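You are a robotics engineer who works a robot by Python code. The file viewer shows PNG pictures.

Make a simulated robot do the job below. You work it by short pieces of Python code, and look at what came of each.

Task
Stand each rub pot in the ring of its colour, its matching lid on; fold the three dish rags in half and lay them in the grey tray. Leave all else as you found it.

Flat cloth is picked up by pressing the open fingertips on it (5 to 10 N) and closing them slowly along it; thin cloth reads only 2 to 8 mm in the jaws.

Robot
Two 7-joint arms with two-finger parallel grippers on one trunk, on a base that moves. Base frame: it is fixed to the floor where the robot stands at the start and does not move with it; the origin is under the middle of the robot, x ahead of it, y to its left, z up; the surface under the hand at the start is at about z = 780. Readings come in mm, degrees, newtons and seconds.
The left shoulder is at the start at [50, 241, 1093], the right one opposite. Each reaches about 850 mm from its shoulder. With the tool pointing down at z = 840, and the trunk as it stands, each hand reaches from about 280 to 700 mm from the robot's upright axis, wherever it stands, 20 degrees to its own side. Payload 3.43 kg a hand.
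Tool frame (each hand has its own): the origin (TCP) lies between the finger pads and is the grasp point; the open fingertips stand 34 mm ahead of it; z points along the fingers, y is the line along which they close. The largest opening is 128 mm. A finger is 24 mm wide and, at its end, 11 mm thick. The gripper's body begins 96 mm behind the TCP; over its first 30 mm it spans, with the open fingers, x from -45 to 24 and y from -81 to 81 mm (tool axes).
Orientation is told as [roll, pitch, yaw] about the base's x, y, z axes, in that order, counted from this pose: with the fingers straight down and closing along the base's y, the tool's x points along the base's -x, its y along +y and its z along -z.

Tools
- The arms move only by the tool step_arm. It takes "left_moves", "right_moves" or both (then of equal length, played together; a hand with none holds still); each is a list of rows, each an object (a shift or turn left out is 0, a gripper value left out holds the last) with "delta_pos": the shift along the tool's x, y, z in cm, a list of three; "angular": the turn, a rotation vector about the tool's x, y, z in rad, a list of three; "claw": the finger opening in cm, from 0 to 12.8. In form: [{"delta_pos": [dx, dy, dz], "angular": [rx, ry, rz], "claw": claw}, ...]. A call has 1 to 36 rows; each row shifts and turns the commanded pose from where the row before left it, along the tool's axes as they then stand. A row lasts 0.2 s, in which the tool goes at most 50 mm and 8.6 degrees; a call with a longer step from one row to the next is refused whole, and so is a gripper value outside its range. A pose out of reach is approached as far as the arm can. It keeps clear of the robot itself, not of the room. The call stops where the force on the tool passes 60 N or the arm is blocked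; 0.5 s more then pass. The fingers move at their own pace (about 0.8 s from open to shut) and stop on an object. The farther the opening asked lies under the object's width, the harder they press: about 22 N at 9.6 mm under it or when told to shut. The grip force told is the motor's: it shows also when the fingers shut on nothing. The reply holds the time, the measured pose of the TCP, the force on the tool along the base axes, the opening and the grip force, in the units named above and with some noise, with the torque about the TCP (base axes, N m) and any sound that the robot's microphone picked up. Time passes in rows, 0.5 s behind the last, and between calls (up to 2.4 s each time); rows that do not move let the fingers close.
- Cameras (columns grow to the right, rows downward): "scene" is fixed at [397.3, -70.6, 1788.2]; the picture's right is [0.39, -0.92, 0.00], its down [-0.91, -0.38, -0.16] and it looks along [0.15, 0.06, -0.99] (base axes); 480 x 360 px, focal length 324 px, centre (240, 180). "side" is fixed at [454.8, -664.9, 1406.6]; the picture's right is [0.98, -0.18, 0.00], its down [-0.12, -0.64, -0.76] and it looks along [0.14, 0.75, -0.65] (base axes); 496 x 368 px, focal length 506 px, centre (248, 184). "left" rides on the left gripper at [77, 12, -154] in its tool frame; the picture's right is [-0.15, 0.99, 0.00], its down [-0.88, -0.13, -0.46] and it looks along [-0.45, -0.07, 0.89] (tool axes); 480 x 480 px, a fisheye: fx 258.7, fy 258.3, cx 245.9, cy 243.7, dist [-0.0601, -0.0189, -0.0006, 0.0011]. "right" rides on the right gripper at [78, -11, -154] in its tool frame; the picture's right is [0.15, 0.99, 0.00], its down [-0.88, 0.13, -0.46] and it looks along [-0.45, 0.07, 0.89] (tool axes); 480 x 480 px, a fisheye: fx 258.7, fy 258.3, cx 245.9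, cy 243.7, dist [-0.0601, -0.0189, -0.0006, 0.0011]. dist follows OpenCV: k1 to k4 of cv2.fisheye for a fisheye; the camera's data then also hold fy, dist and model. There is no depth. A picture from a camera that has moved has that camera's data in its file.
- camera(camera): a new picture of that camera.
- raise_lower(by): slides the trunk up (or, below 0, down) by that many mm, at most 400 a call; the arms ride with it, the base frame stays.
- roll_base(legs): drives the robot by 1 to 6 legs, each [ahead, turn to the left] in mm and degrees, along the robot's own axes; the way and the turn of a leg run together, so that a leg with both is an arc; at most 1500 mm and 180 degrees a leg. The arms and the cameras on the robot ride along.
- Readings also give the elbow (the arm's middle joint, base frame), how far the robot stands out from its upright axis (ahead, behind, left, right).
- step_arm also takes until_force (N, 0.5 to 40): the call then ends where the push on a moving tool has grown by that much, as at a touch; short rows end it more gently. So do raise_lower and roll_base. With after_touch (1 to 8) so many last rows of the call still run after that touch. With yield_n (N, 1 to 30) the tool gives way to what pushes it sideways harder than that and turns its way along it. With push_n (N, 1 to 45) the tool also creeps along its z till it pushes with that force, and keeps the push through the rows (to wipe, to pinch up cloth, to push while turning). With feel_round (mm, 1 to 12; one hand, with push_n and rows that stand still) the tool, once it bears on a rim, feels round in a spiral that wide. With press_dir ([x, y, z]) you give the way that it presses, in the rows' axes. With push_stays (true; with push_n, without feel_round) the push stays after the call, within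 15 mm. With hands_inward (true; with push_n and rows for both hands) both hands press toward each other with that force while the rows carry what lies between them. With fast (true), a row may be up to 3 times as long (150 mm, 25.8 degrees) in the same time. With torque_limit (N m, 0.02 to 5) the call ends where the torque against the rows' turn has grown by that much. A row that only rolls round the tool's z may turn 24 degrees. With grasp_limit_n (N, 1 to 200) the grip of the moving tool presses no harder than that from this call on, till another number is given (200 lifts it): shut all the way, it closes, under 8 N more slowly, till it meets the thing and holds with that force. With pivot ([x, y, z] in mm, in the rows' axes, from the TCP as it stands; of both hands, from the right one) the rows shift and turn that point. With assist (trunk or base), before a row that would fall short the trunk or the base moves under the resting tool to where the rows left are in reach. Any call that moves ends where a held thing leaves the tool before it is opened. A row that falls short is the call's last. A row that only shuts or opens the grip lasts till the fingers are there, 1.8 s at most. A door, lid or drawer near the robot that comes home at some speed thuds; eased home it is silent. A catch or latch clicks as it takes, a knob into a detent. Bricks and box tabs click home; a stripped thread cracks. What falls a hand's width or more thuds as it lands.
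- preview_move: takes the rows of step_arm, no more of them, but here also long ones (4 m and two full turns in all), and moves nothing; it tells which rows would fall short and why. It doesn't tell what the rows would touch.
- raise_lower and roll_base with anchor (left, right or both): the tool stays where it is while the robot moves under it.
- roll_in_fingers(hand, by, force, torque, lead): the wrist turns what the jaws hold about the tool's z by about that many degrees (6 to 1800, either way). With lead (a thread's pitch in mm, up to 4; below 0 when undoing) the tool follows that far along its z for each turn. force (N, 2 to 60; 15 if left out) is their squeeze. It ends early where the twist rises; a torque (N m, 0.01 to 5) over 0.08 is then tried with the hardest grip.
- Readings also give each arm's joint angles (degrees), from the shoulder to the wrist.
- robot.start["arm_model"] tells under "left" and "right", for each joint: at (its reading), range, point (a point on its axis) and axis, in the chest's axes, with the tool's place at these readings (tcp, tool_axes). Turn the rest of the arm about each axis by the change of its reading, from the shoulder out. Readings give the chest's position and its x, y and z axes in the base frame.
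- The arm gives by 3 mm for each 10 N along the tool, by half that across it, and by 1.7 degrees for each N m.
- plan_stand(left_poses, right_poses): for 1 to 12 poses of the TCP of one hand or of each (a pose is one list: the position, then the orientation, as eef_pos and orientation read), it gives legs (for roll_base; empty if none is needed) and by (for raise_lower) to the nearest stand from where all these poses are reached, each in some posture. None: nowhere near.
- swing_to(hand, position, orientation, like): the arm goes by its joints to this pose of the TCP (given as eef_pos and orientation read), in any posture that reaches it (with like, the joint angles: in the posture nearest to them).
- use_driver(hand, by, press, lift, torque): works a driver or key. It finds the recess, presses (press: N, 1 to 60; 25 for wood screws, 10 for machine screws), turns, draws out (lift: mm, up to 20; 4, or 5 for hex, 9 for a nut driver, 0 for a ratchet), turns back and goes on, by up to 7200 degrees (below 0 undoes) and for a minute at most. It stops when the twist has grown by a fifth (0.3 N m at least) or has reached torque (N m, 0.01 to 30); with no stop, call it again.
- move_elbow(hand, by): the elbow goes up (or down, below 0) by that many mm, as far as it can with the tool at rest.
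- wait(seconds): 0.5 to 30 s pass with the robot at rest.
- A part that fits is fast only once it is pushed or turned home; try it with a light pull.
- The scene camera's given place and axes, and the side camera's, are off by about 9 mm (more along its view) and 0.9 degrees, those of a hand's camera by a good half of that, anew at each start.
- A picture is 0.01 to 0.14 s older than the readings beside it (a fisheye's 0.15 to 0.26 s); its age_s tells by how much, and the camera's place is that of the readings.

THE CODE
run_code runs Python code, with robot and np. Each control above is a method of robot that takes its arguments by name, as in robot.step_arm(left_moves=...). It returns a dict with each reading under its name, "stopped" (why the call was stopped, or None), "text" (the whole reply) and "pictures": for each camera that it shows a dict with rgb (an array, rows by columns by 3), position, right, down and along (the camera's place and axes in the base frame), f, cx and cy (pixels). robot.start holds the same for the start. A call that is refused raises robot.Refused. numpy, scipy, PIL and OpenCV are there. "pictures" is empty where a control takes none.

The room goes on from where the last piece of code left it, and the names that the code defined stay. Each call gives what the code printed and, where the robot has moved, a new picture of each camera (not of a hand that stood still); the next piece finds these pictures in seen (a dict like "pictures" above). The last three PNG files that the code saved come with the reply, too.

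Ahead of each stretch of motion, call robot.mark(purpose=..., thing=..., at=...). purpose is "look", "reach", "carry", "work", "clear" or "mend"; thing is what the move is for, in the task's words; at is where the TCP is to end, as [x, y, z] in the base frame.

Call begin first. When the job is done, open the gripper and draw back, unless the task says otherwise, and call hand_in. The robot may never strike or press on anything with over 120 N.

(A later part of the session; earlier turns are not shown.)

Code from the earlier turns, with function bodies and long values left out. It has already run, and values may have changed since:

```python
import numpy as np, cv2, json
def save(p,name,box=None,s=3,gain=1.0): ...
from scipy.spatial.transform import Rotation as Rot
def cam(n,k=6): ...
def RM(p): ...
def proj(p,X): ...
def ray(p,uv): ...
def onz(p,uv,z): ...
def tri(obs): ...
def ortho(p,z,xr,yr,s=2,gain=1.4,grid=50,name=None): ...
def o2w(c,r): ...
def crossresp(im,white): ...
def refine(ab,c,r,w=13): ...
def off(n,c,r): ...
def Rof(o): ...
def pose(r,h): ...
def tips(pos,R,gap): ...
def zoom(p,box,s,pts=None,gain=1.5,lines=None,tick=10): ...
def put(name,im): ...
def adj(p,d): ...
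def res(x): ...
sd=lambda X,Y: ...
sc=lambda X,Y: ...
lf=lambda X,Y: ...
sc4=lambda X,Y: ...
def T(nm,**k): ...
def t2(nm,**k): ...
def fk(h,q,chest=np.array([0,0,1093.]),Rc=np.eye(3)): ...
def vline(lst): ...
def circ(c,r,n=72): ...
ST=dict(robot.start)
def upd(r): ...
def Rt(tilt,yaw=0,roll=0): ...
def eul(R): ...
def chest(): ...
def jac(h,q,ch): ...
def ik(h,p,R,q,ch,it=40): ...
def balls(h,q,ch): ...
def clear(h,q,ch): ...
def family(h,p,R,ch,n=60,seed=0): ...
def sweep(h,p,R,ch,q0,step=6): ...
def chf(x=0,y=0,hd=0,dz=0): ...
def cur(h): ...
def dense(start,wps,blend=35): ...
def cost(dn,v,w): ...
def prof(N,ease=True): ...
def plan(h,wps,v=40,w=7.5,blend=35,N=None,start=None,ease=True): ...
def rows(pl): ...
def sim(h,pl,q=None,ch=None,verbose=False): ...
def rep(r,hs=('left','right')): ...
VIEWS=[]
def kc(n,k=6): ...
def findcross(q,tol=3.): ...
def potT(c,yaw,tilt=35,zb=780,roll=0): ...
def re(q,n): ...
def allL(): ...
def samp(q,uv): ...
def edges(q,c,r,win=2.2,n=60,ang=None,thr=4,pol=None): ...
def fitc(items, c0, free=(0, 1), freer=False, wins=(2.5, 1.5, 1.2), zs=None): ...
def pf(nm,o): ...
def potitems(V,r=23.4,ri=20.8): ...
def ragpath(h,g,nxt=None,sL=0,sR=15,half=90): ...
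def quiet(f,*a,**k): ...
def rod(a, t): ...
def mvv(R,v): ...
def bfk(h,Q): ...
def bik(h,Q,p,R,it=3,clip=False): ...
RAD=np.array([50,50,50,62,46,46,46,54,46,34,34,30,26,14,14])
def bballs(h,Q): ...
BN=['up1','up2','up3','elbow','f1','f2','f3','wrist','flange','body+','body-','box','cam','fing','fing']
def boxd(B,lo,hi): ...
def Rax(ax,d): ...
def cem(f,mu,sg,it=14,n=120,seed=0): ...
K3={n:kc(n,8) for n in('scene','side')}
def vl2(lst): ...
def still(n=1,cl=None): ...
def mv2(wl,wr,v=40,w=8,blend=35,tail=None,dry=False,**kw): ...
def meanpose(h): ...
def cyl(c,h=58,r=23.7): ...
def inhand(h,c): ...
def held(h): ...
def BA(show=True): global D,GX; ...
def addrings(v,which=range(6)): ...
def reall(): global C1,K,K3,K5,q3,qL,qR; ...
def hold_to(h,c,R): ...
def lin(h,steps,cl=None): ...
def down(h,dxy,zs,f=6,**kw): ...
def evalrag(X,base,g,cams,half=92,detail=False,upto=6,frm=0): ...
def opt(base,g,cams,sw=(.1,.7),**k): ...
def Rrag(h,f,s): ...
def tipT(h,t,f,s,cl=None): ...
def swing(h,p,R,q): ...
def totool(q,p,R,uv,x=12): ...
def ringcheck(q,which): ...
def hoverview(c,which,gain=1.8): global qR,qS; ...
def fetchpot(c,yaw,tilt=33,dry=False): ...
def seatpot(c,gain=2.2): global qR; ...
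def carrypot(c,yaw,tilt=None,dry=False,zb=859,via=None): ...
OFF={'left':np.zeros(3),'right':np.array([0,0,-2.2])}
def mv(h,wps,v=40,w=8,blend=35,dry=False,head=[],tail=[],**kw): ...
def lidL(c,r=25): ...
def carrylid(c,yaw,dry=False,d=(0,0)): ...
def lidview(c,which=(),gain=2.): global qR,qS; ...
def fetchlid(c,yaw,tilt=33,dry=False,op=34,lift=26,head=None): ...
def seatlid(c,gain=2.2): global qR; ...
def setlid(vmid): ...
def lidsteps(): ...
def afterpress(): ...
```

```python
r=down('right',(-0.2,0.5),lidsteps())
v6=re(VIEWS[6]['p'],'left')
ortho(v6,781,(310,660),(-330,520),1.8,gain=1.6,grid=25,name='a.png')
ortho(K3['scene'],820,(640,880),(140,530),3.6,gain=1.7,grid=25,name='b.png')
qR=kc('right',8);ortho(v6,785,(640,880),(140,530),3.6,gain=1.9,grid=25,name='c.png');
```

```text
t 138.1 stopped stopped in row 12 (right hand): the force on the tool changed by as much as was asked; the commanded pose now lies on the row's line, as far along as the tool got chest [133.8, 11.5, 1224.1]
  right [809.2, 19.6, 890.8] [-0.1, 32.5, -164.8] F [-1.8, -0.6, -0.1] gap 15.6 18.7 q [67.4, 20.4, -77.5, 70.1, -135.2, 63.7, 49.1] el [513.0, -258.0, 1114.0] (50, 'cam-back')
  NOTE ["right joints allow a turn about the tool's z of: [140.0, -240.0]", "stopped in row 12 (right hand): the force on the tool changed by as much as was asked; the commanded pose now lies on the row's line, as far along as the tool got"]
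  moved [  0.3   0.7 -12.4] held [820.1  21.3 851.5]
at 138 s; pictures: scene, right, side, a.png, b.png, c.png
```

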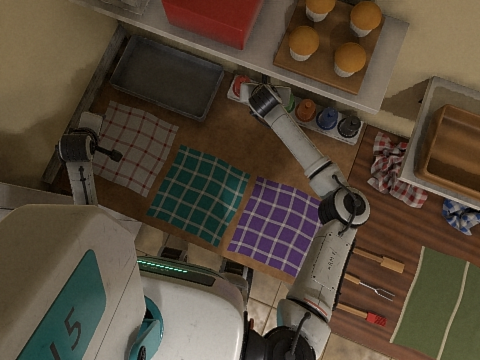

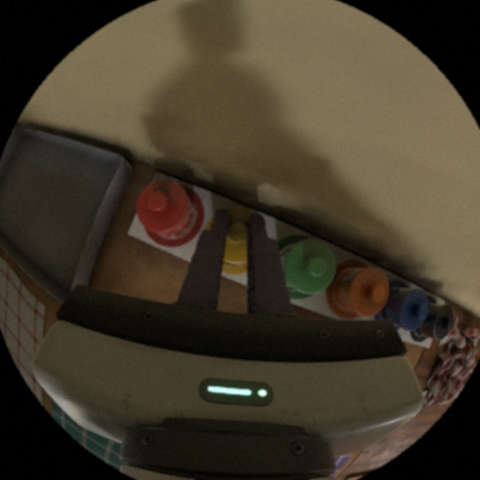

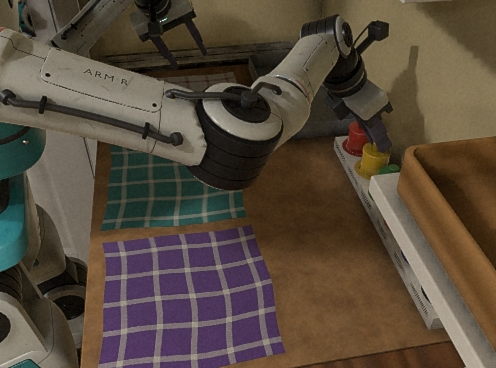

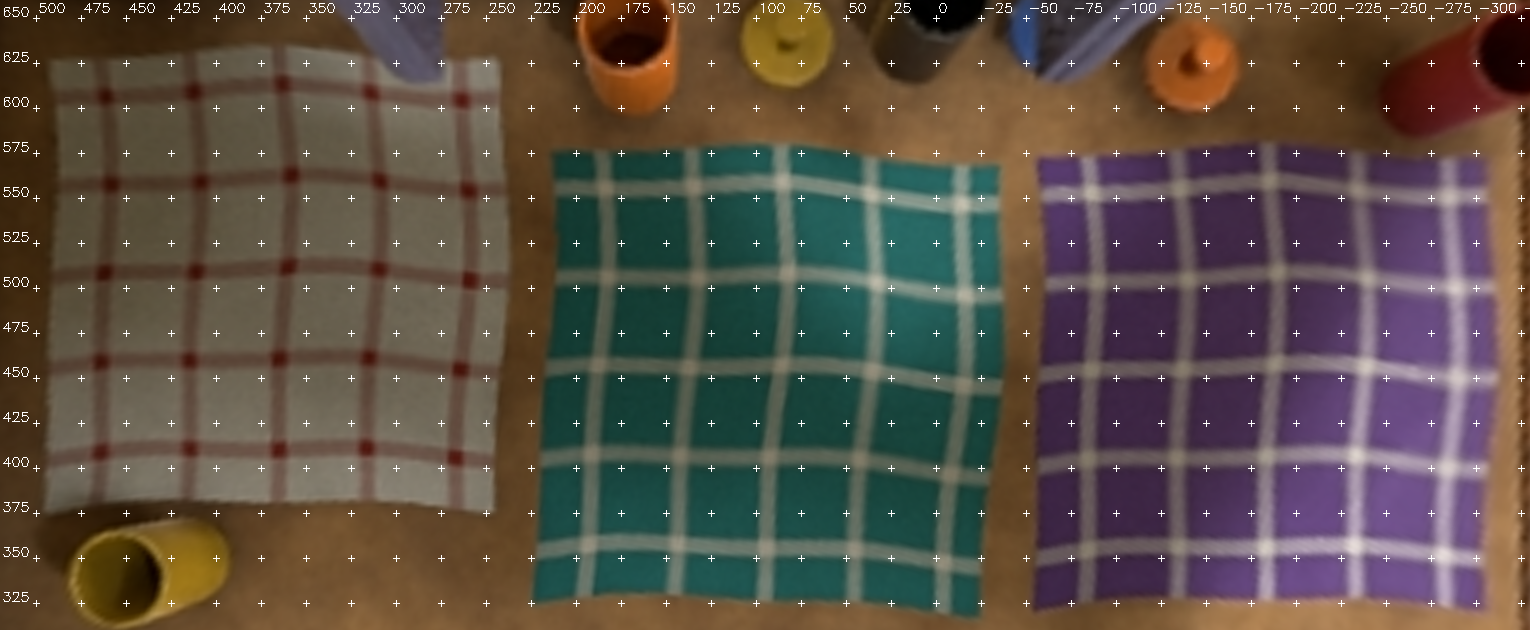

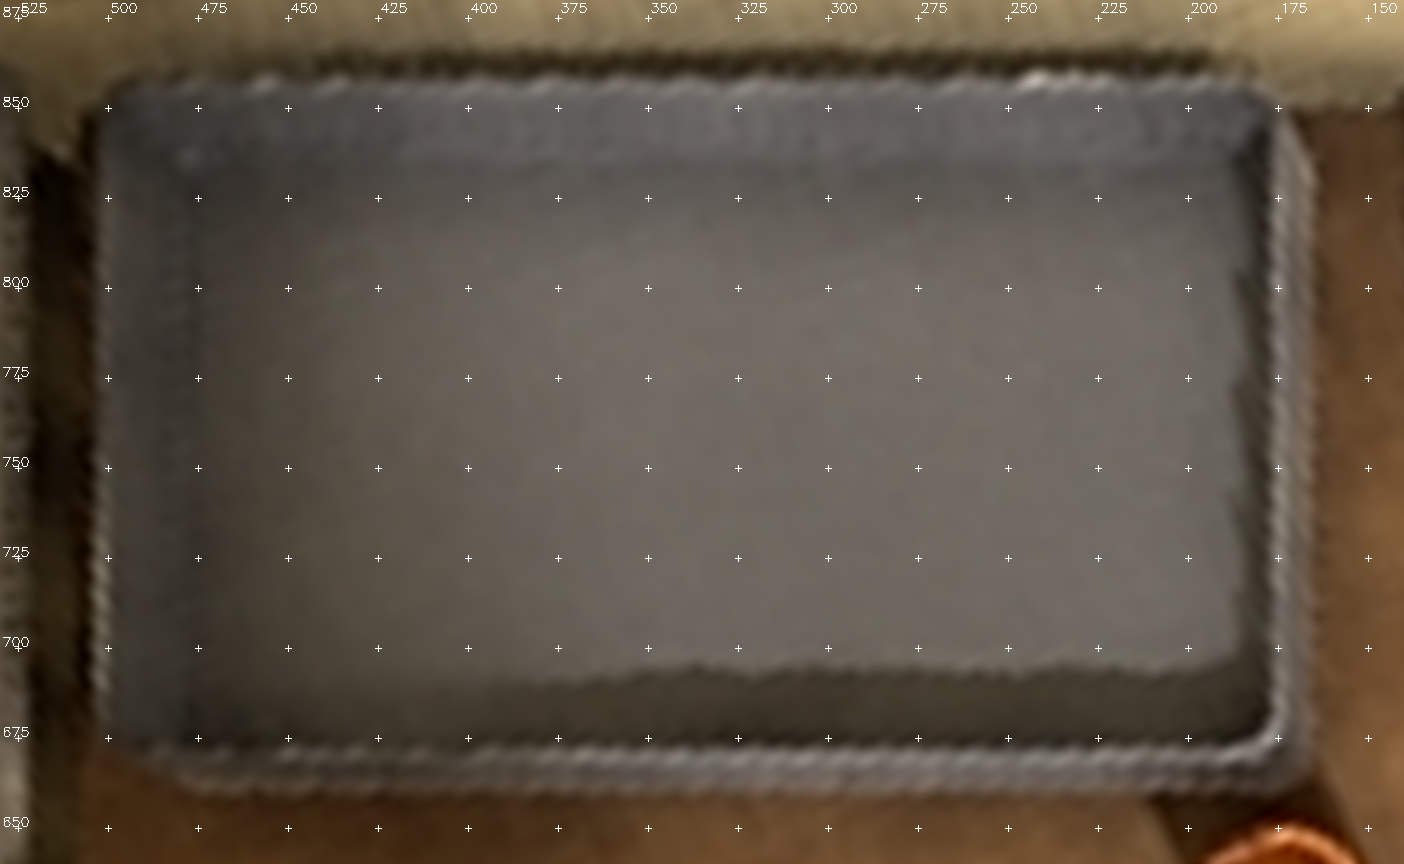

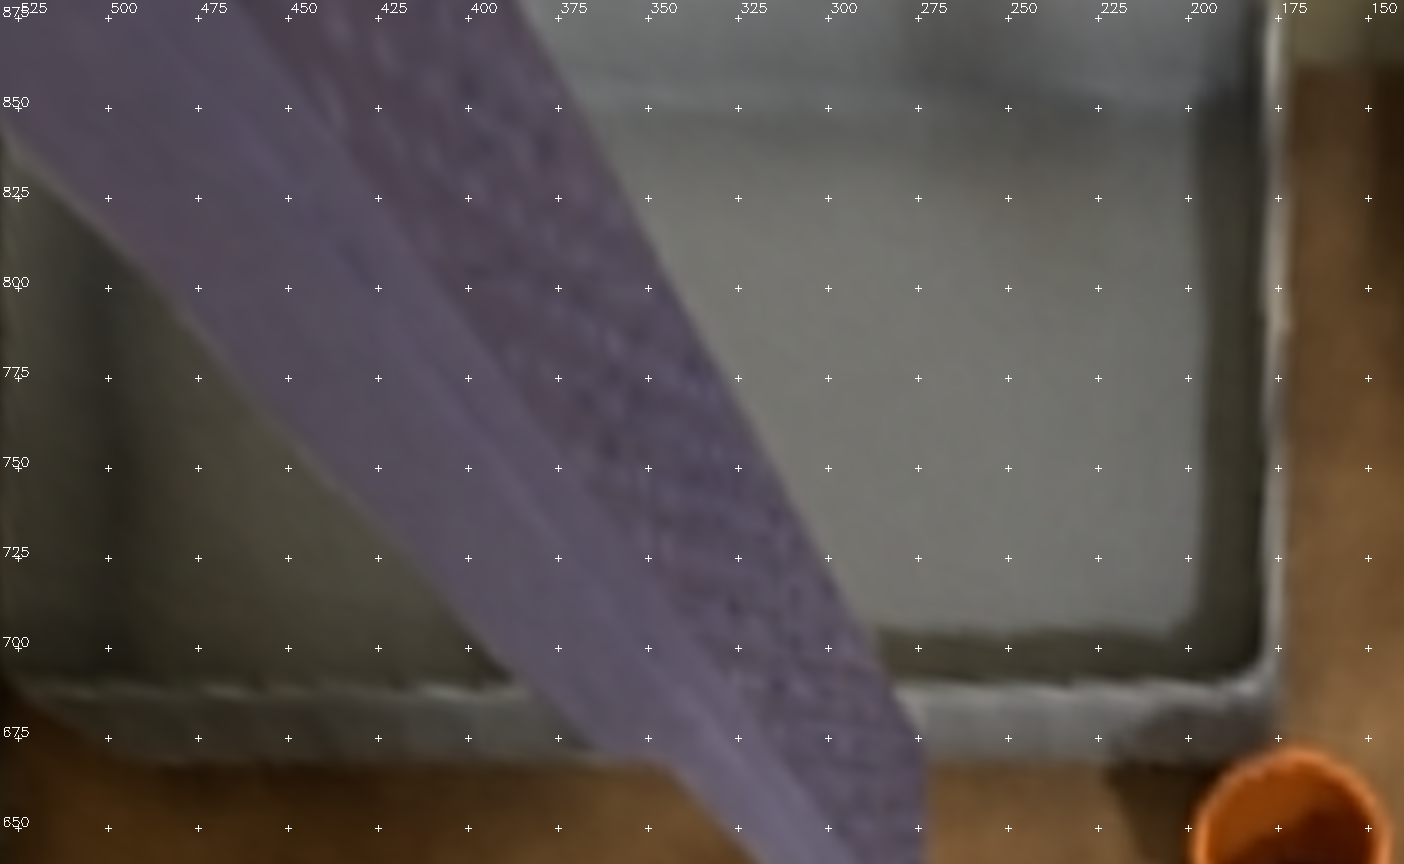

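```python
def armgap(ql,qr):
    a=bballs('left',np.array(ql,float)[None])[0][0];b=bballs('right',np.array(qr,float)[None])[0][0]
    d=np.linalg.norm(a[:,None]-b[None],axis=-1)-RAD[:,None]-RAD[None];i,j=np.unravel_index(d.argmin(),d.shape);return round(d.min()),BN[i],BN[j]
def bodygap(h,q):
    d=boxd(bballs(h,np.array(q,float)[None])[0][0],[-140,-150,-300],[135,150,60])[2:];return round(d.min()),BN[2+d.argmin()]
def plan2(wl,wr,v=40,w=8,blend=35,starts=None):
    # both hands share one path parameter, so that their spacing holds
    sl,sr=starts or ((cur('left')[0]+OFF['left'],cur('left')[1]),(cur('right')[0]+OFF['right'],cur('right')[1]))
    dl,dr=dense(sl,wl,blend),dense(sr,wr,blend)
    def at(dn,u):
        U=np.array([d[2] for d in dn])+np.arange(len(dn))*1e-9;k=int(np.clip(np.searchsorted(U,u),1,len(U)-1));f=np.clip((u-U[k-1])/(U[k]-U[k-1]),0,1);a,b=dn[k-1],dn[k]
        return a[0]+(b[0]-a[0])*f,a[1]@Rot.from_rotvec(f*Rot.from_matrix(a[1].T@b[1]).as_rotvec()).as_matrix(),u
    us=np.linspace(0,len(wl),len(wl)*40+1);L=[at(dl,u) for u in us];R_=[at(dr,u) for u in us]
    s=np.r_[0,np.cumsum(np.maximum(np.diff(cost(L,v,w)),np.diff(cost(R_,v,w))))];N=1
    while prof(N)[-1]<s[-1]-1e-3:N+=1
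    ts=prof(N)/prof(N)[-1]*s[-1];uu=np.interp(ts[1:],s,us);out=[]
    for dn,wp,st in((dl,wl,sl),(dr,wr,sr)):
        o=[]
        for u in uu:
            p,R,_=at(dn,u);cl=None
            for x in wp[:min(int(u-1e-6),len(wp)-1)+1]:
                if len(x)>2 and x[2] is not None:cl=x[2]
            o.append((p,R,cl))
        out.append((st,o))
    return out
def sim2(pls,qs=None,ch=None,verbose=True):
    ch=ch or chest();ql,qr=qs or(ST['left_joint angles'],ST['right_joint angles'])
    for (p,R,_),(p2,R2,_) in zip(pls[0][1],pls[1][1]):
        ql,e1=ik('left',p,R,ql,ch);qr,e2=ik('right',p2,R2,qr,ch)
        if verbose:print((p+34*R[:,2]).round(),'sp',round(np.linalg.norm(p+34*R[:,2]-p2-34*R2[:,2])),'L',ql.round().astype(int),fk('left',ql,*ch)[0][3].round(),clear('left',ql,ch),bodygap('left',ql)[0],'R',qr.round().astype(int),clear('right',qr,ch),bodygap('right',qr)[0],armgap(ql,qr)[0],round(e1+e2))
    return ql,qr
def go2(pls,head=([],[]),tail=([],[]),**kw):
    r=robot.step_arm(left_moves=head[0]+rows(pls[0])+tail[0],right_moves=head[1]+rows(pls[1])+tail[1],**kw);rep(r)
    for h,p_ in zip(('left','right'),pls):
        OFF[h]=np.zeros(3);p,R=cur(h);print('  ',h,'tip',(p+34*R[:,2]).round(1),'err',(p-p_[1][-1][0]).round(1))
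    return r
def ends(pls): return (pls[0][1][-1][:2],pls[1][1][-1][:2])
sL,sR=20,25
def pinchT(h,x,y,s,press=0,cl=None): return tipT(h,(x,y,780.8+12*abs(np.sin(np.radians(s)))-press),0,s,cl)
p0,Rc=cur('right')
wr=[(p0+[-10,-2,26],Rc,None,10),(p0+[-70,25,26],Rc,50,25),tipT('right',(540,250,850),8,sR,50),pinchT('right',503.5,279,sR,-10)]
q=sim('right',plan('right',wr))
pl_=plan('left',[pinchT('left',503,461,sL,-10,50)],v=20);ql=sim('left',pl_)
print(armgap(ql,q))
def laypath(h,x0,y0,yT,s0,s1,zf=802):
    return [tipT(h,(x0+15,y0,850),10,s0)+(30,),tipT(h,(x0+70,(y0+yT)/2,935),28,s0)+(40,),tipT(h,(720,yT,950),40,s1)+(40,),tipT(h,(832,yT,925),45,s1)]
def laydown(h,yT,s1,zf=802):
    return [tipT(h,(830,yT,897),45,s1)+(10,),tipT(h,(795,yT,870),40,s1)+(20,),tipT(h,(728,yT,zf),20,s1)]
st=(pinchT('left',503,461,sL)[:2],pinchT('right',503.5,279,sR)[:2])
P1=plan2(laypath('left',503,461,433,sL,sL),laypath('right',503.5,279,251,sR,sR),starts=st);qs=sim2(P1,(ql,q))
P2=plan2(laydown('left',433,sL),laydown('right',251,sR),v=20,starts=ends(P1));qs=sim2(P2,qs)
```

```text
sim right 16 rows; clear (34, 'wrist-shelf') err 0.0 jmargin 20 end q [  64.   -3.  -93.   75. -116.   58.    1.] elbow [ 490. -132. 1087.]
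sim left 6 rows; clear (55, 'upper-handle') err 0.1 jmargin 4 end q [  15.    5.    5.  101.  -17. -111.   68.] elbow [235. 301. 931.]
(22, 'cam', 'cam')
[506. 461. 798.] sp 182 L [  14    4    5  103  -17 -109   68] [231. 299. 930.] (55, 'upper-handle') 55 R [  64   -3  -93   77 -118   58    3] (114, 'box-table') 100 22 0
[513. 461. 826.] sp 182 L [  15    4    6  108  -16 -111   67] [232. 300. 930.] (55, 'upper-handle') 55 R [  67   -3  -93   82 -122   61    7] (141, 'box-table') 106 21 0
[527. 459. 863.] sp 182 L [  16    4    7  114  -15 -111   67] [238. 298. 932.] (58, 'upper-handle') 53 R [  72   -2  -93   87 -126   64   12] (126, 'elbow-shelf') 113 21 0
[549. 453. 897.] sp 182 L [  17    3    7  118  -14 -110   68] [248. 294. 935.] (64, 'upper-handle') 49 R [  76   -1  -94   91 -130   68   15] (112, 'elbow-shelf') 120 21 0
[577. 448. 927.] sp 182 L [  20    1    7  119  -13 -107   70] [262. 289. 939.] (71, 'upper-handle') 46 R [  79    0  -94   93 -133   69   15] (102, 'elbow-shelf') 125 21 0
[615. 443. 939.] sp 182 L [  23    0    6  115  -13 -102   72] [277. 285. 946.] (79, 'upper-handle') 46 R [  81    1  -94   91 -135   67   12] (97, 'elbow-shelf') 129 21 0
[655. 439. 943.] sp 182 L [ 26  -1   5 109 -14 -96  75] [293. 281. 954.] (85, 'upper-handle') 47 R [  81    2  -95   87 -136   64    9] (94, 'body-shelf') 131 21 0
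[694. 436. 947.] sp 182 L [ 29  -2   4 102 -15 -90  77] [309. 279. 964.] (77, 'body-shelf') 49 R [  82    3  -95   82 -138   60    5] (80, 'body-shelf') 132 21 0
[733. 433. 946.] sp 182 L [ 33  -2   4  94 -15 -84  80] [325. 278. 974.] (75, 'wrist-shelf') 53 R [  82    2  -96   76 -138   55    1] (74, 'wrist-shelf') 131 21 0
[772. 433. 938.] sp 182 L [ 37  -3   3  85 -16 -77  82] [341. 279. 987.] (57, 'wrist-shelf') 60 R [  81    0  -96   67 -138   49   -4] (57, 'wrist-shelf') 127 21 0
[804. 433. 931.] sp 182 L [ 40  -3   3  76 -16 -70  85] [ 357.  281. 1001.] (48, 'wrist-shelf') 69 R [  80   -2  -97   57 -136   44   -9] (50, 'wrist-shelf') 121 21 0
[824. 433. 927.] sp 182 L [ 43  -3   3  69 -17 -66  87] [ 367.  283. 1012.] (47, 'wrist-shelf') 75 R [  79   -4  -97   50 -134   40  -13] (51, 'wrist-shelf') 116 21 0
[832. 433. 925.] sp 182 L [ 44  -3   3  67 -17 -64  87] [ 371.  284. 1016.] (47, 'wrist-shelf') 77 R [  79   -5  -97   48 -133   39  -15] (52, 'wrist-shelf') 114 21 0
[832. 433. 918.] sp 182 L [ 44  -3   3  66 -17 -63  88] [ 369.  283. 1014.] (54, 'wrist-shelf') 76 R [  78   -6  -97   47 -134   38  -14] (56, 'body-back') 113 21 0
[830. 433. 904.] sp 182 L [ 43  -3   3  65 -17 -61  88] [ 365.  283. 1010.] (61, 'body-back') 74 R [  76   -6  -98   45 -135   37  -14] (58, 'body-back') 110 21 0
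[818. 433. 887.] sp 182 L [ 41  -3   3  67 -17 -62  88] [ 357.  282. 1002.] (69, 'body-back') 70 R [  75   -6  -98   47 -135   37  -13] (66, 'body-back') 110 21 0
[801. 433. 874.] sp 182 L [ 39  -3   3  69 -17 -65  86] [350. 282. 995.] (79, 'body-back') 66 R [  74   -5  -98   49 -134   39  -12] (76, 'body-back') 110 21 0
[785. 433. 859.] sp 182 L [ 38  -2   3  70 -17 -68  85] [346. 282. 992.] (86, 'body-back') 64 R [  74   -5  -97   50 -130   40  -14] (83, 'body-back') 110 21 0
[769. 433. 843.] sp 182 L [ 38  -2   3  69 -18 -72  84] [346. 282. 992.] (89, 'body-back') 65 R [  73   -5  -96   49 -125   41  -17] (87, 'body-back') 108 21 0
[753. 433. 827.] sp 182 L [ 38  -2   2  67 -18 -75  83] [347. 283. 993.] (92, 'elbow-frame') 66 R [  71   -6  -95   47 -120   42  -21] (90, 'body-back') 105 21 0
[740. 433. 813.] sp 182 L [ 38  -2   2  65 -19 -78  83] [348. 284. 994.] (92, 'elbow-frame') 67 R [  70   -6  -94   45 -115   43  -25] (93, 'body-back') 102 21 0
[731. 433. 805.] sp 182 L [ 39  -2   2  64 -19 -79  82] [349. 284. 995.] (91, 'elbow-frame') 67 R [  69   -7  -93   44 -112   44  -27] (95, 'body-back') 100 21 0
[728. 433. 802.] sp 182 L [ 39  -2   2  64 -19 -80  82] [349. 285. 995.] (91, 'elbow-frame') 68 R [  69   -7  -93   43 -112   44  -28] (96, 'body-back') 99 21 0
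at 138 s; pictures: none, as the robot has not moved
```

```python
sL,sR=20,28
wr=[(p0+[-10,-2,26],Rc,None,10),(p0+[-70,25,26],Rc,50,25),tipT('right',(545,255,845),8,sR,50),pinchT('right',503.5,280,sR,-6)]
wl=[pinchT('left',503,461,sL,-6,50)]
plr=plan('right',wr,v=40);N=len(plr[1]);pll=plan('left',wl,N=9)
RL=still(N-9)+rows(pll);RR2=rows(plr)
print(robot.preview_move(left_moves=RL,right_moves=RR2)['text'])
robot.mark(purpose='reach',thing='white dish rag',at=list(wr[-1][0]))
r=rep(robot.step_arm(left_moves=still(1)+RL+still(1),right_moves=still(1,34)+RR2+still(1)))
for h in('left','right'):p,R=cur(h);print(h,(p+34*R[:,2]).round(1),R[:,1].round(3))
print(armgap(ST['left_joint angles'],ST['right_joint angles']))
```

```text
every row is in reach
t 142.5 stopped None chest [134.1, 11.4, 1225.1]
  left [503.7, 449.3, 823.6] [0.1, -20.0, 89.9] F [-2.5, 0.9, 0.2] gap 50.3 0.1 q [14.9, 4.2, 4.8, 100.8, -17.5, -109.7, 67.5] el [235.0, 299.0, 932.0] (56, 'upper-handle')
  right [502.8, 264.5, 821.0] [0.2, 27.9, -89.9] F [-1.3, -0.6, 0.8] gap 49.6 0.1 q [62.4, -1.6, -93.1, 76.7, -117.3, 54.0, 1.2] el [489.0, -142.0, 1081.0] (101, 'box-table')
  NOTE ["left joints allow a turn about the tool's z of: [300.0, -70.0]", "right joints allow a turn about the tool's z of: [200.0, -180.0]"]
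left [503.7 460.9 791.7] [-1.     0.001  0.002]
right [502.9 280.4 791. ] [1.    0.    0.003]
(27, 'cam', 'cam')
at 142 s; pictures: scene, right, left, side
```

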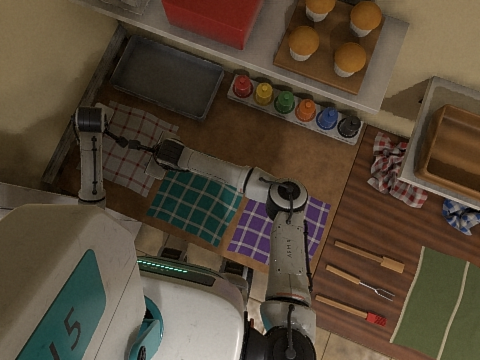

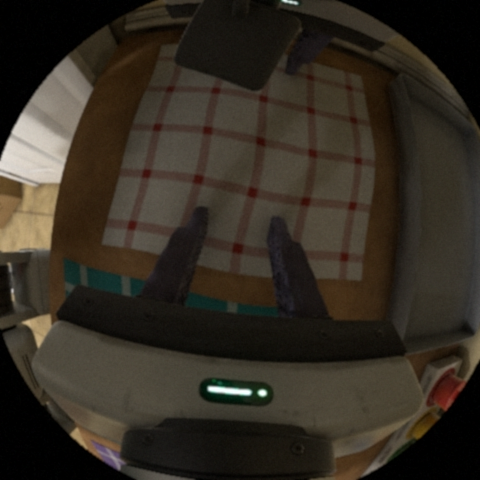

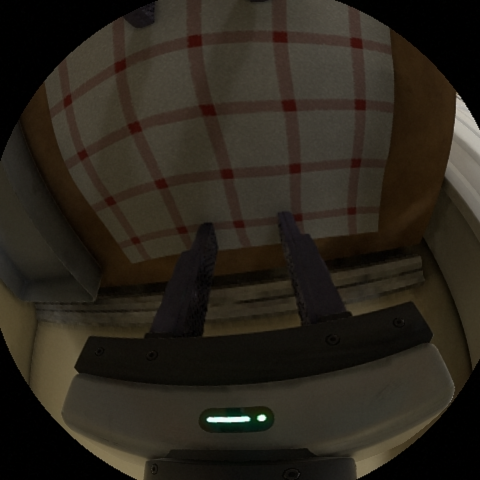

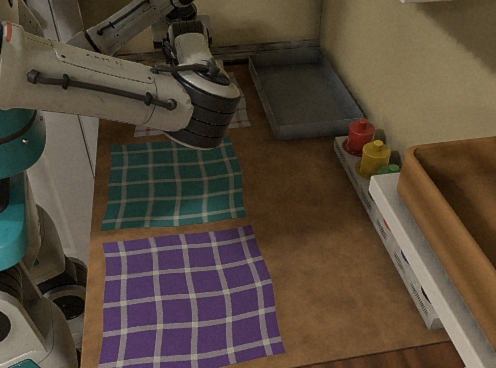

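```python
sc=kc('scene');sd=kc('side');L=kc('left',3);R_=kc('right',3)
put('a.png',np.hstack([cv2.resize(np.clip(sc['rgb']*1.3,0,255).astype(np.uint8),(960,720),interpolation=cv2.INTER_CUBIC),cv2.resize(np.clip(sd['rgb']*1.3,0,255).astype(np.uint8),(970,720),interpolation=cv2.INTER_CUBIC)]))
put('b.png',cv2.resize(np.hstack([np.clip(L['rgb']*1.3,0,255).astype(np.uint8),np.clip(R_['rgb']*1.3,0,255).astype(np.uint8)]),None,fx=1.8,fy=1.8,interpolation=cv2.INTER_CUBIC))
```

```text
at 142 s; pictures: a.png, b.png
```

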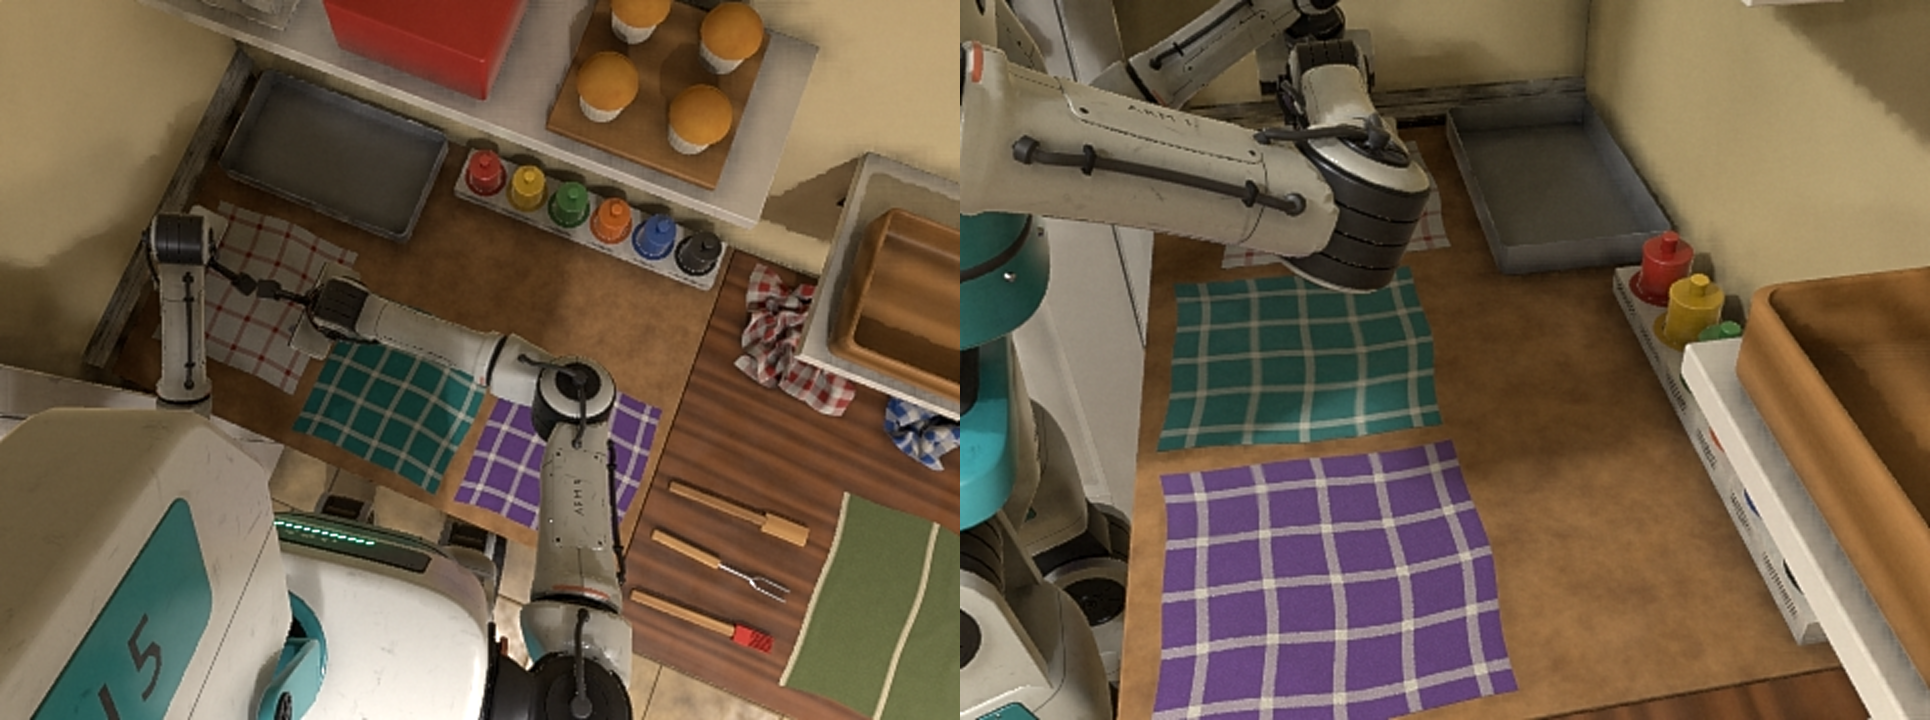

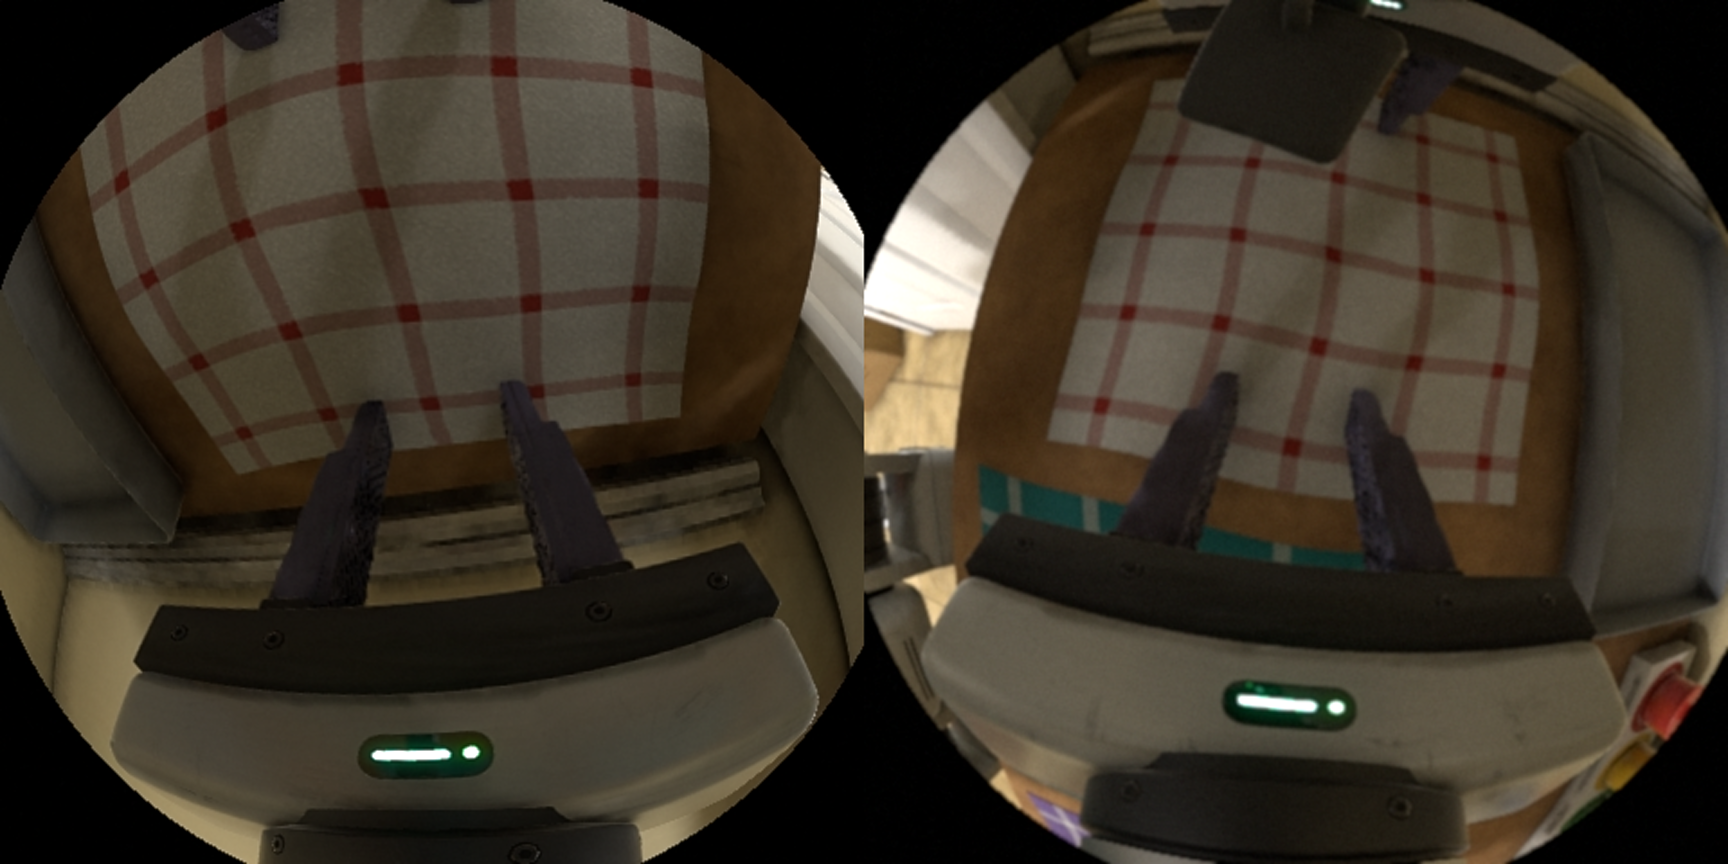

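```python
sL,sR=20,28
tl=pinchT('left',503.5,460.9,sL,3.3);tr=pinchT('right',503,280.4,sR,3.3)
robot.mark(purpose='reach',thing='white dish rag',at=[float(v) for v in tl[0]])
dl=tl[0]-cur('left')[0];dr=tr[0]-cur('right')[0];print(dl,dr)
fr=[.3,.3,.22,.12,.06]
r=rep(robot.step_arm(left_moves=lin('left',[dl*f for f in fr])+still(3),right_moves=lin('right',[dr*f for f in fr])+still(3)))
for h,t in(('left',tl),('right',tr)):print(h,'cmd-meas',(t[0]-cur(h)[0]).round(1))
```

```text
[ -0.2         -0.02868487 -10.04620917] [ 0.2        -0.06203313 -7.84612309]
t 144.1 stopped None chest [133.2, 10.6, 1225.1]
  left [502.9, 448.9, 817.1] [0.0, -20.2, 90.0] F [-2.8, -0.1, 7.4] gap 50.3 0.0 q [14.3, 4.0, 4.9, 100.2, -17.7, -108.4, 67.9] el [232.0, 297.0, 930.0] (57, 'upper-handle')
  right [503.1, 263.9, 816.6] [0.1, 28.1, -90.0] F [-1.6, -1.7, 6.1] gap 49.6 0.2 q [61.9, -1.6, -93.3, 76.0, -117.3, 53.3, 0.6] el [488.0, -141.9, 1078.0] (96, 'box-table')
  NOTE ["left joints allow a turn about the tool's z of: [300.0, -70.0]", "right joints allow a turn about the tool's z of: [200.0, -180.0]"]
left cmd-meas [ 0.6  0.4 -3.5]
right cmd-meas [-0.1  0.5 -3.4]
at 144 s; pictures: scene, right, left, side
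```

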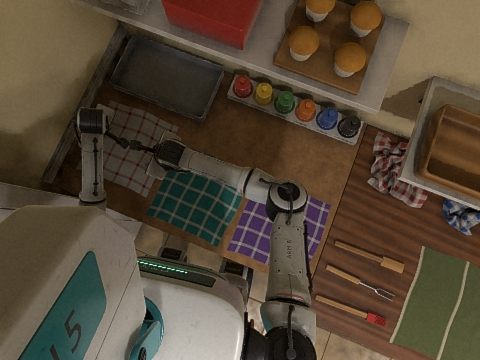

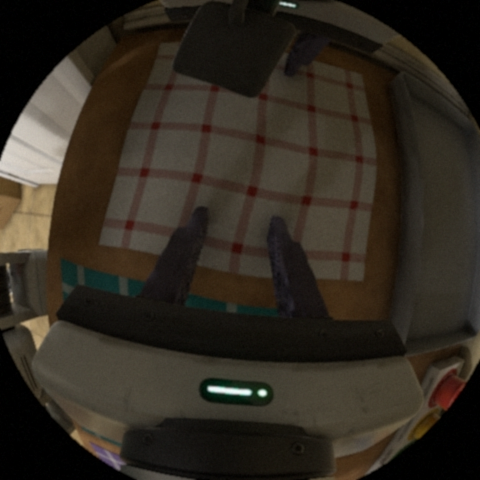

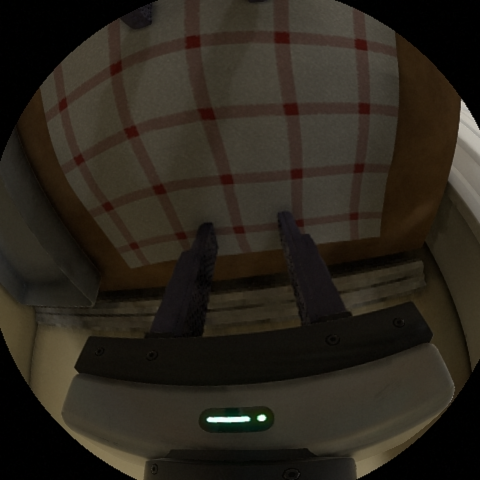

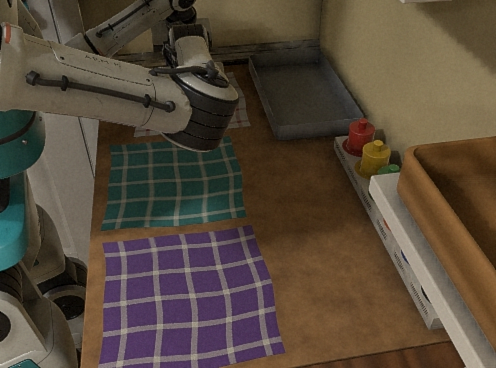

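```python
robot.mark(purpose='work',thing='white dish rag',at=[float(v) for v in tl[0]])
seq=[44,38,32,26,20,14,0]
lm=[x for c in seq for x in still(1,c)]+still(2)
rm=lin('right',[(0,0,-.8)],44)+[x for c in seq[1:] for x in still(1,c)]+still(2)
r=rep(robot.step_arm(left_moves=lm,right_moves=rm))
tr=(tr[0]+np.array([0,0,-.8]),)+tr[1:]
for h,t in(('left',tl),('right',tr)):print(h,'cmd-meas',(t[0]-cur(h)[0]).round(1))
L=kc('left',3);R_=kc('right',3)
put('b.png',cv2.resize(np.hstack([np.clip(L['rgb']*1.5,0,255).astype(np.uint8),np.clip(R_['rgb']*1.5,0,255).astype(np.uint8)]),None,fx=1.8,fy=1.8,interpolation=cv2.INTER_CUBIC))
```

```text
t 151.6 stopped None chest [133.0, 10.7, 1225.1]
  left [502.9, 449.1, 817.1] [-0.2, -20.2, 90.3] F [-2.4, -1.1, 6.5] gap 8.8 8.8 q [14.3, 3.9, 5.0, 100.1, -17.7, -108.3, 68.0] el [232.0, 297.0, 931.0] (58, 'upper-handle')
  right [502.0, 264.9, 816.5] [0.2, 28.3, -90.0] F [-2.5, -0.7, 6.1] gap 2.7 21.9 q [61.7, -1.6, -93.3, 76.2, -117.8, 53.1, 1.0] el [488.0, -141.9, 1078.0] (96, 'box-table')
  NOTE ["left joints allow a turn about the tool's z of: [300.0, -70.0]", "right joints allow a turn about the tool's z of: [200.0, -180.0]"]
left cmd-meas [ 0.6  0.2 -3.5]
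right cmd-meas [ 1.  -0.5 -4.1]
at 152 s; pictures: scene, right, left, side, b.png
```

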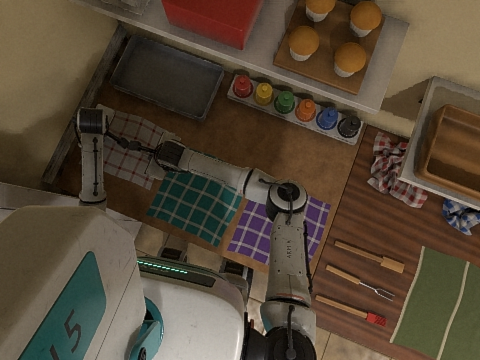

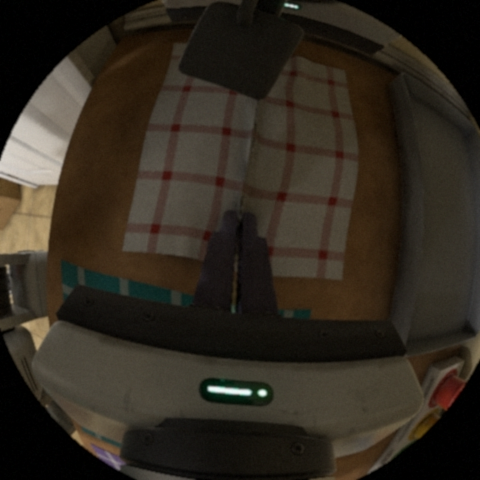

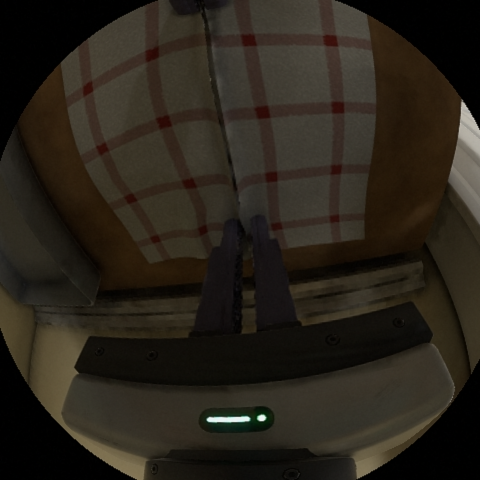

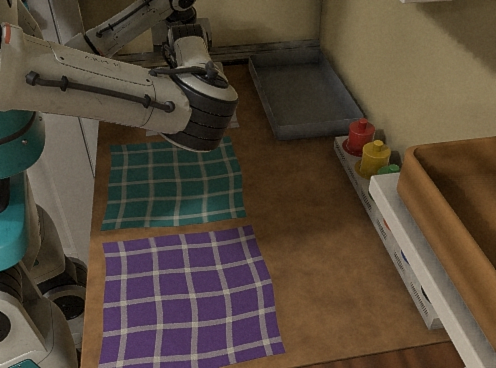

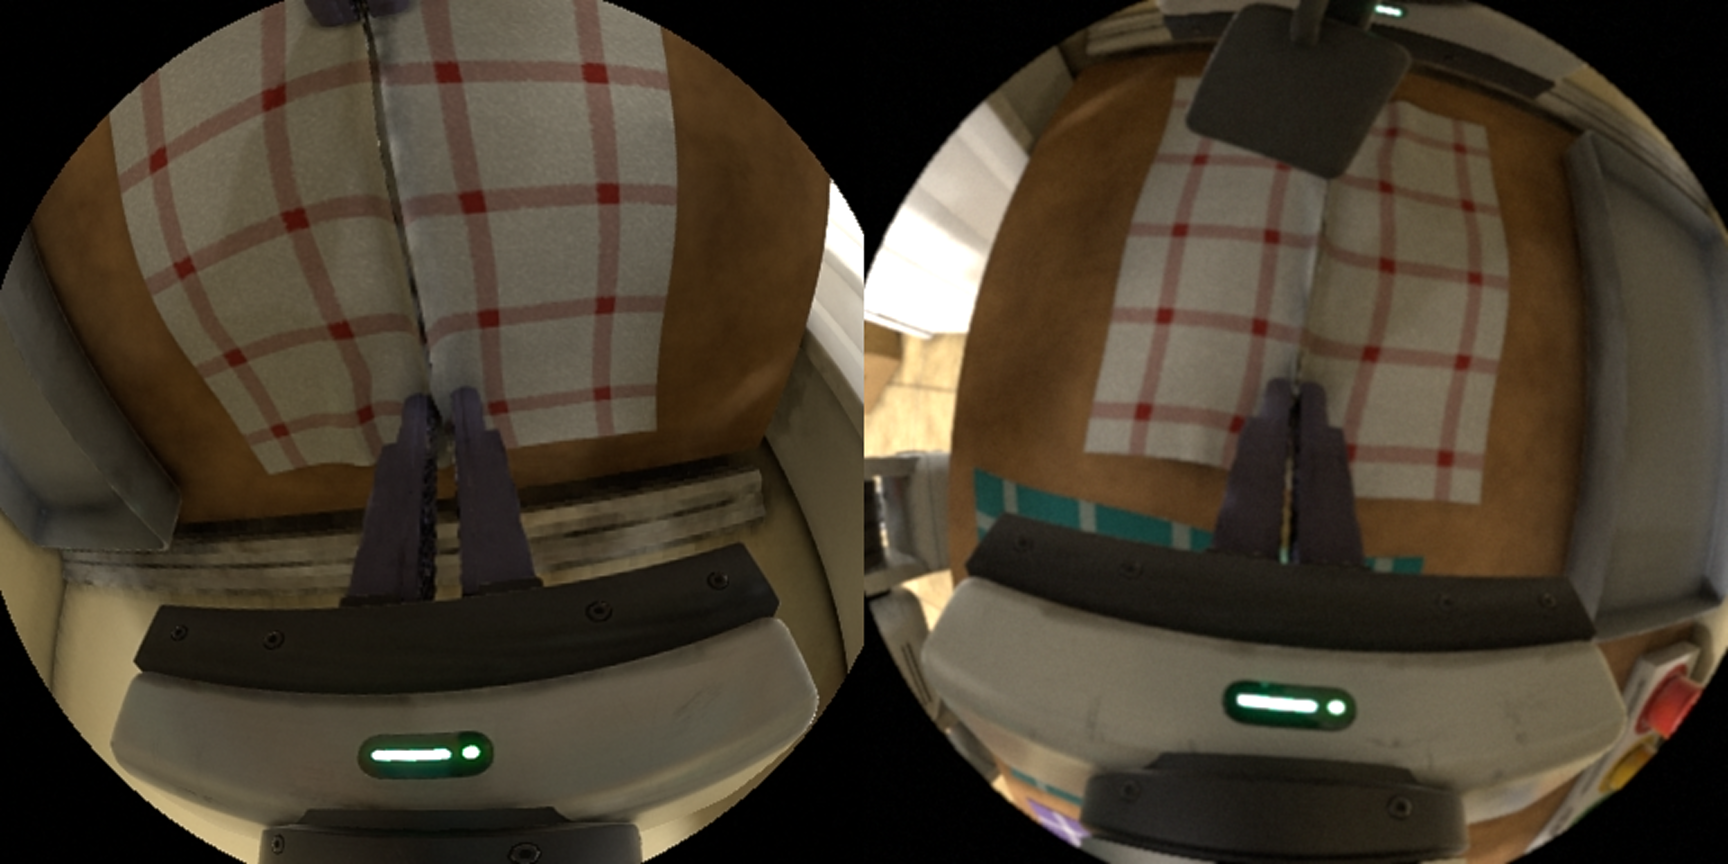

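```python
r=rep(robot.step_arm(left_moves=still(2,0),grasp_limit_n=200))
for h,t in(('left',tl),('right',tr)):print(h,'cmd-meas',(t[0]-cur(h)[0]).round(1))
L=kc('left',3)
put('b.png',cv2.resize(np.clip(L['rgb']*1.8,0,255).astype(np.uint8),None,fx=2,fy=2,interpolation=cv2.INTER_CUBIC))
```

```text
t 152.1 stopped None chest [133.0, 10.7, 1225.1]
  left [502.9, 449.1, 817.1] [-0.2, -20.2, 90.3] F [-2.4, -1.1, 6.5] gap 8.8 7.8 q [14.3, 3.9, 5.0, 100.1, -17.7, -108.3, 68.0] el [232.0, 297.0, 931.0] (58, 'upper-handle')
  right [502.0, 264.9, 816.5] [0.2, 28.3, -90.0] F [-2.6, -0.9, 6.1] gap 2.7 21.7 q [61.7, -1.6, -93.3, 76.2, -117.8, 53.1, 1.0] el [488.0, -141.9, 1078.0] (96, 'box-table')
  NOTE ["left joints allow a turn about the tool's z of: [300.0, -70.0]"]
left cmd-meas [ 0.6  0.2 -3.5]
right cmd-meas [ 1.  -0.5 -4.1]
at 152 s; pictures: scene, side, b.png
```

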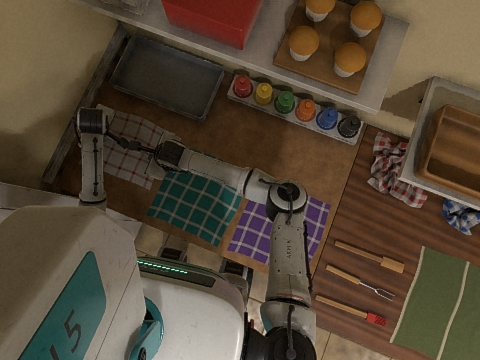

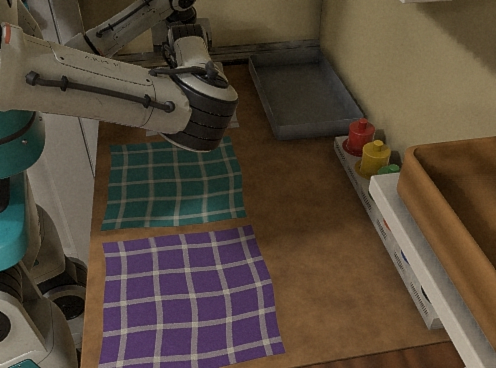

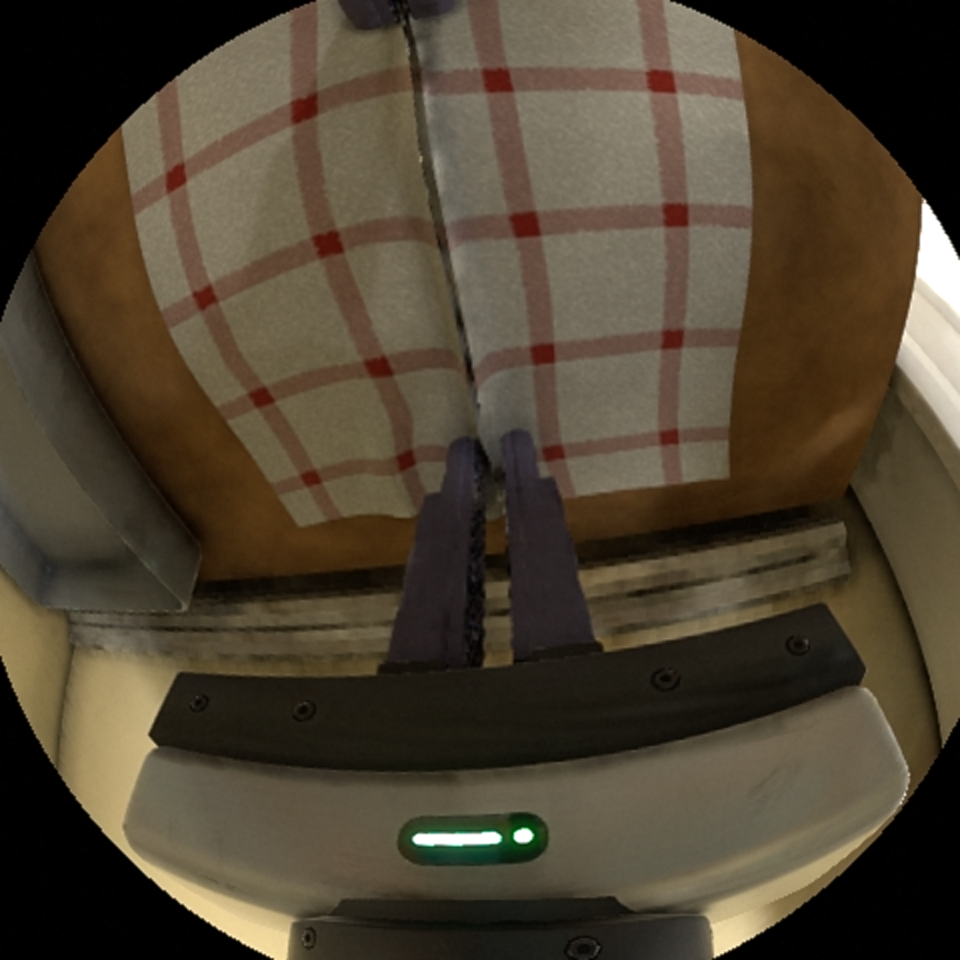

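```python
print(r['text'])
r2=robot.camera(camera='left');print(r2['text'])
```

```text
time: 152.1
left_eef_pos: [502.9, 449.1, 817.1]
left_orientation: [-0.2, -20.2, 90.3]
left_force: [-2.4, -1.1, 6.5]
left_mean force: [-2.39, -1.17, 6.5]
left_moment: [0.23, -0.2, -0.05]
left_finger_gap: 8.8
left_gripper_force: 7.8
left_joint angles: [14.3, 3.9, 5.0, 100.1, -17.7, -108.3, 68.0]
left_elbow: [232.0, 297.0, 931.0]
right_eef_pos: [502.0, 264.9, 816.5]
right_orientation: [0.2, 28.3, -90.0]
right_force: [-2.6, -0.9, 6.1]
right_mean force: [-2.57, -0.7, 6.21]
right_moment: [0.11, -0.42, 0.17]
right_finger_gap: 2.7
right_gripper_force: 21.7
right_joint angles: [61.7, -1.6, -93.3, 76.2, -117.8, 53.1, 1.0]
right_elbow: [488.0, -141.9, 1078.0]
left joints allow a turn about the tool's z of: [300.0, -70.0]
trunk travel left (down, up): [-396.0, 6.0]
robot x, y, heading: [133.8, 11.9, 10.0]
stands out: [500.0, 280.0, 390.0, 290.0]
chest position: [133.0, 10.7, 1225.1]
chest axes: [[0.9849, 0.1731, 0.0011], [-0.1731, 0.9849, 0.0007], [-0.001, -0.0009, 1.0]]
taken
at 152 s; pictures: none, as the robot has not moved
```

```python
r=rep(robot.wait(seconds=0.5))
```

```text
t 152.6 stopped None chest [133.0, 10.7, 1225.1]
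  left [502.9, 449.1, 817.1] [-0.2, -20.2, 90.3] F [-2.5, -1.2, 6.4] gap 8.8 8.8 q [14.3, 3.9, 5.0, 100.1, -17.7, -108.3, 68.0] el [232.0, 297.0, 931.0] (58, 'upper-handle')
  right [502.0, 264.9, 816.5] [0.2, 28.3, -90.0] F [-2.4, -0.5, 6.1] gap 2.7 22.3 q [61.7, -1.6, -93.3, 76.2, -117.8, 53.1, 1.0] el [488.0, -141.9, 1078.0] (96, 'box-table')
at 153 s; pictures: scene, side
```

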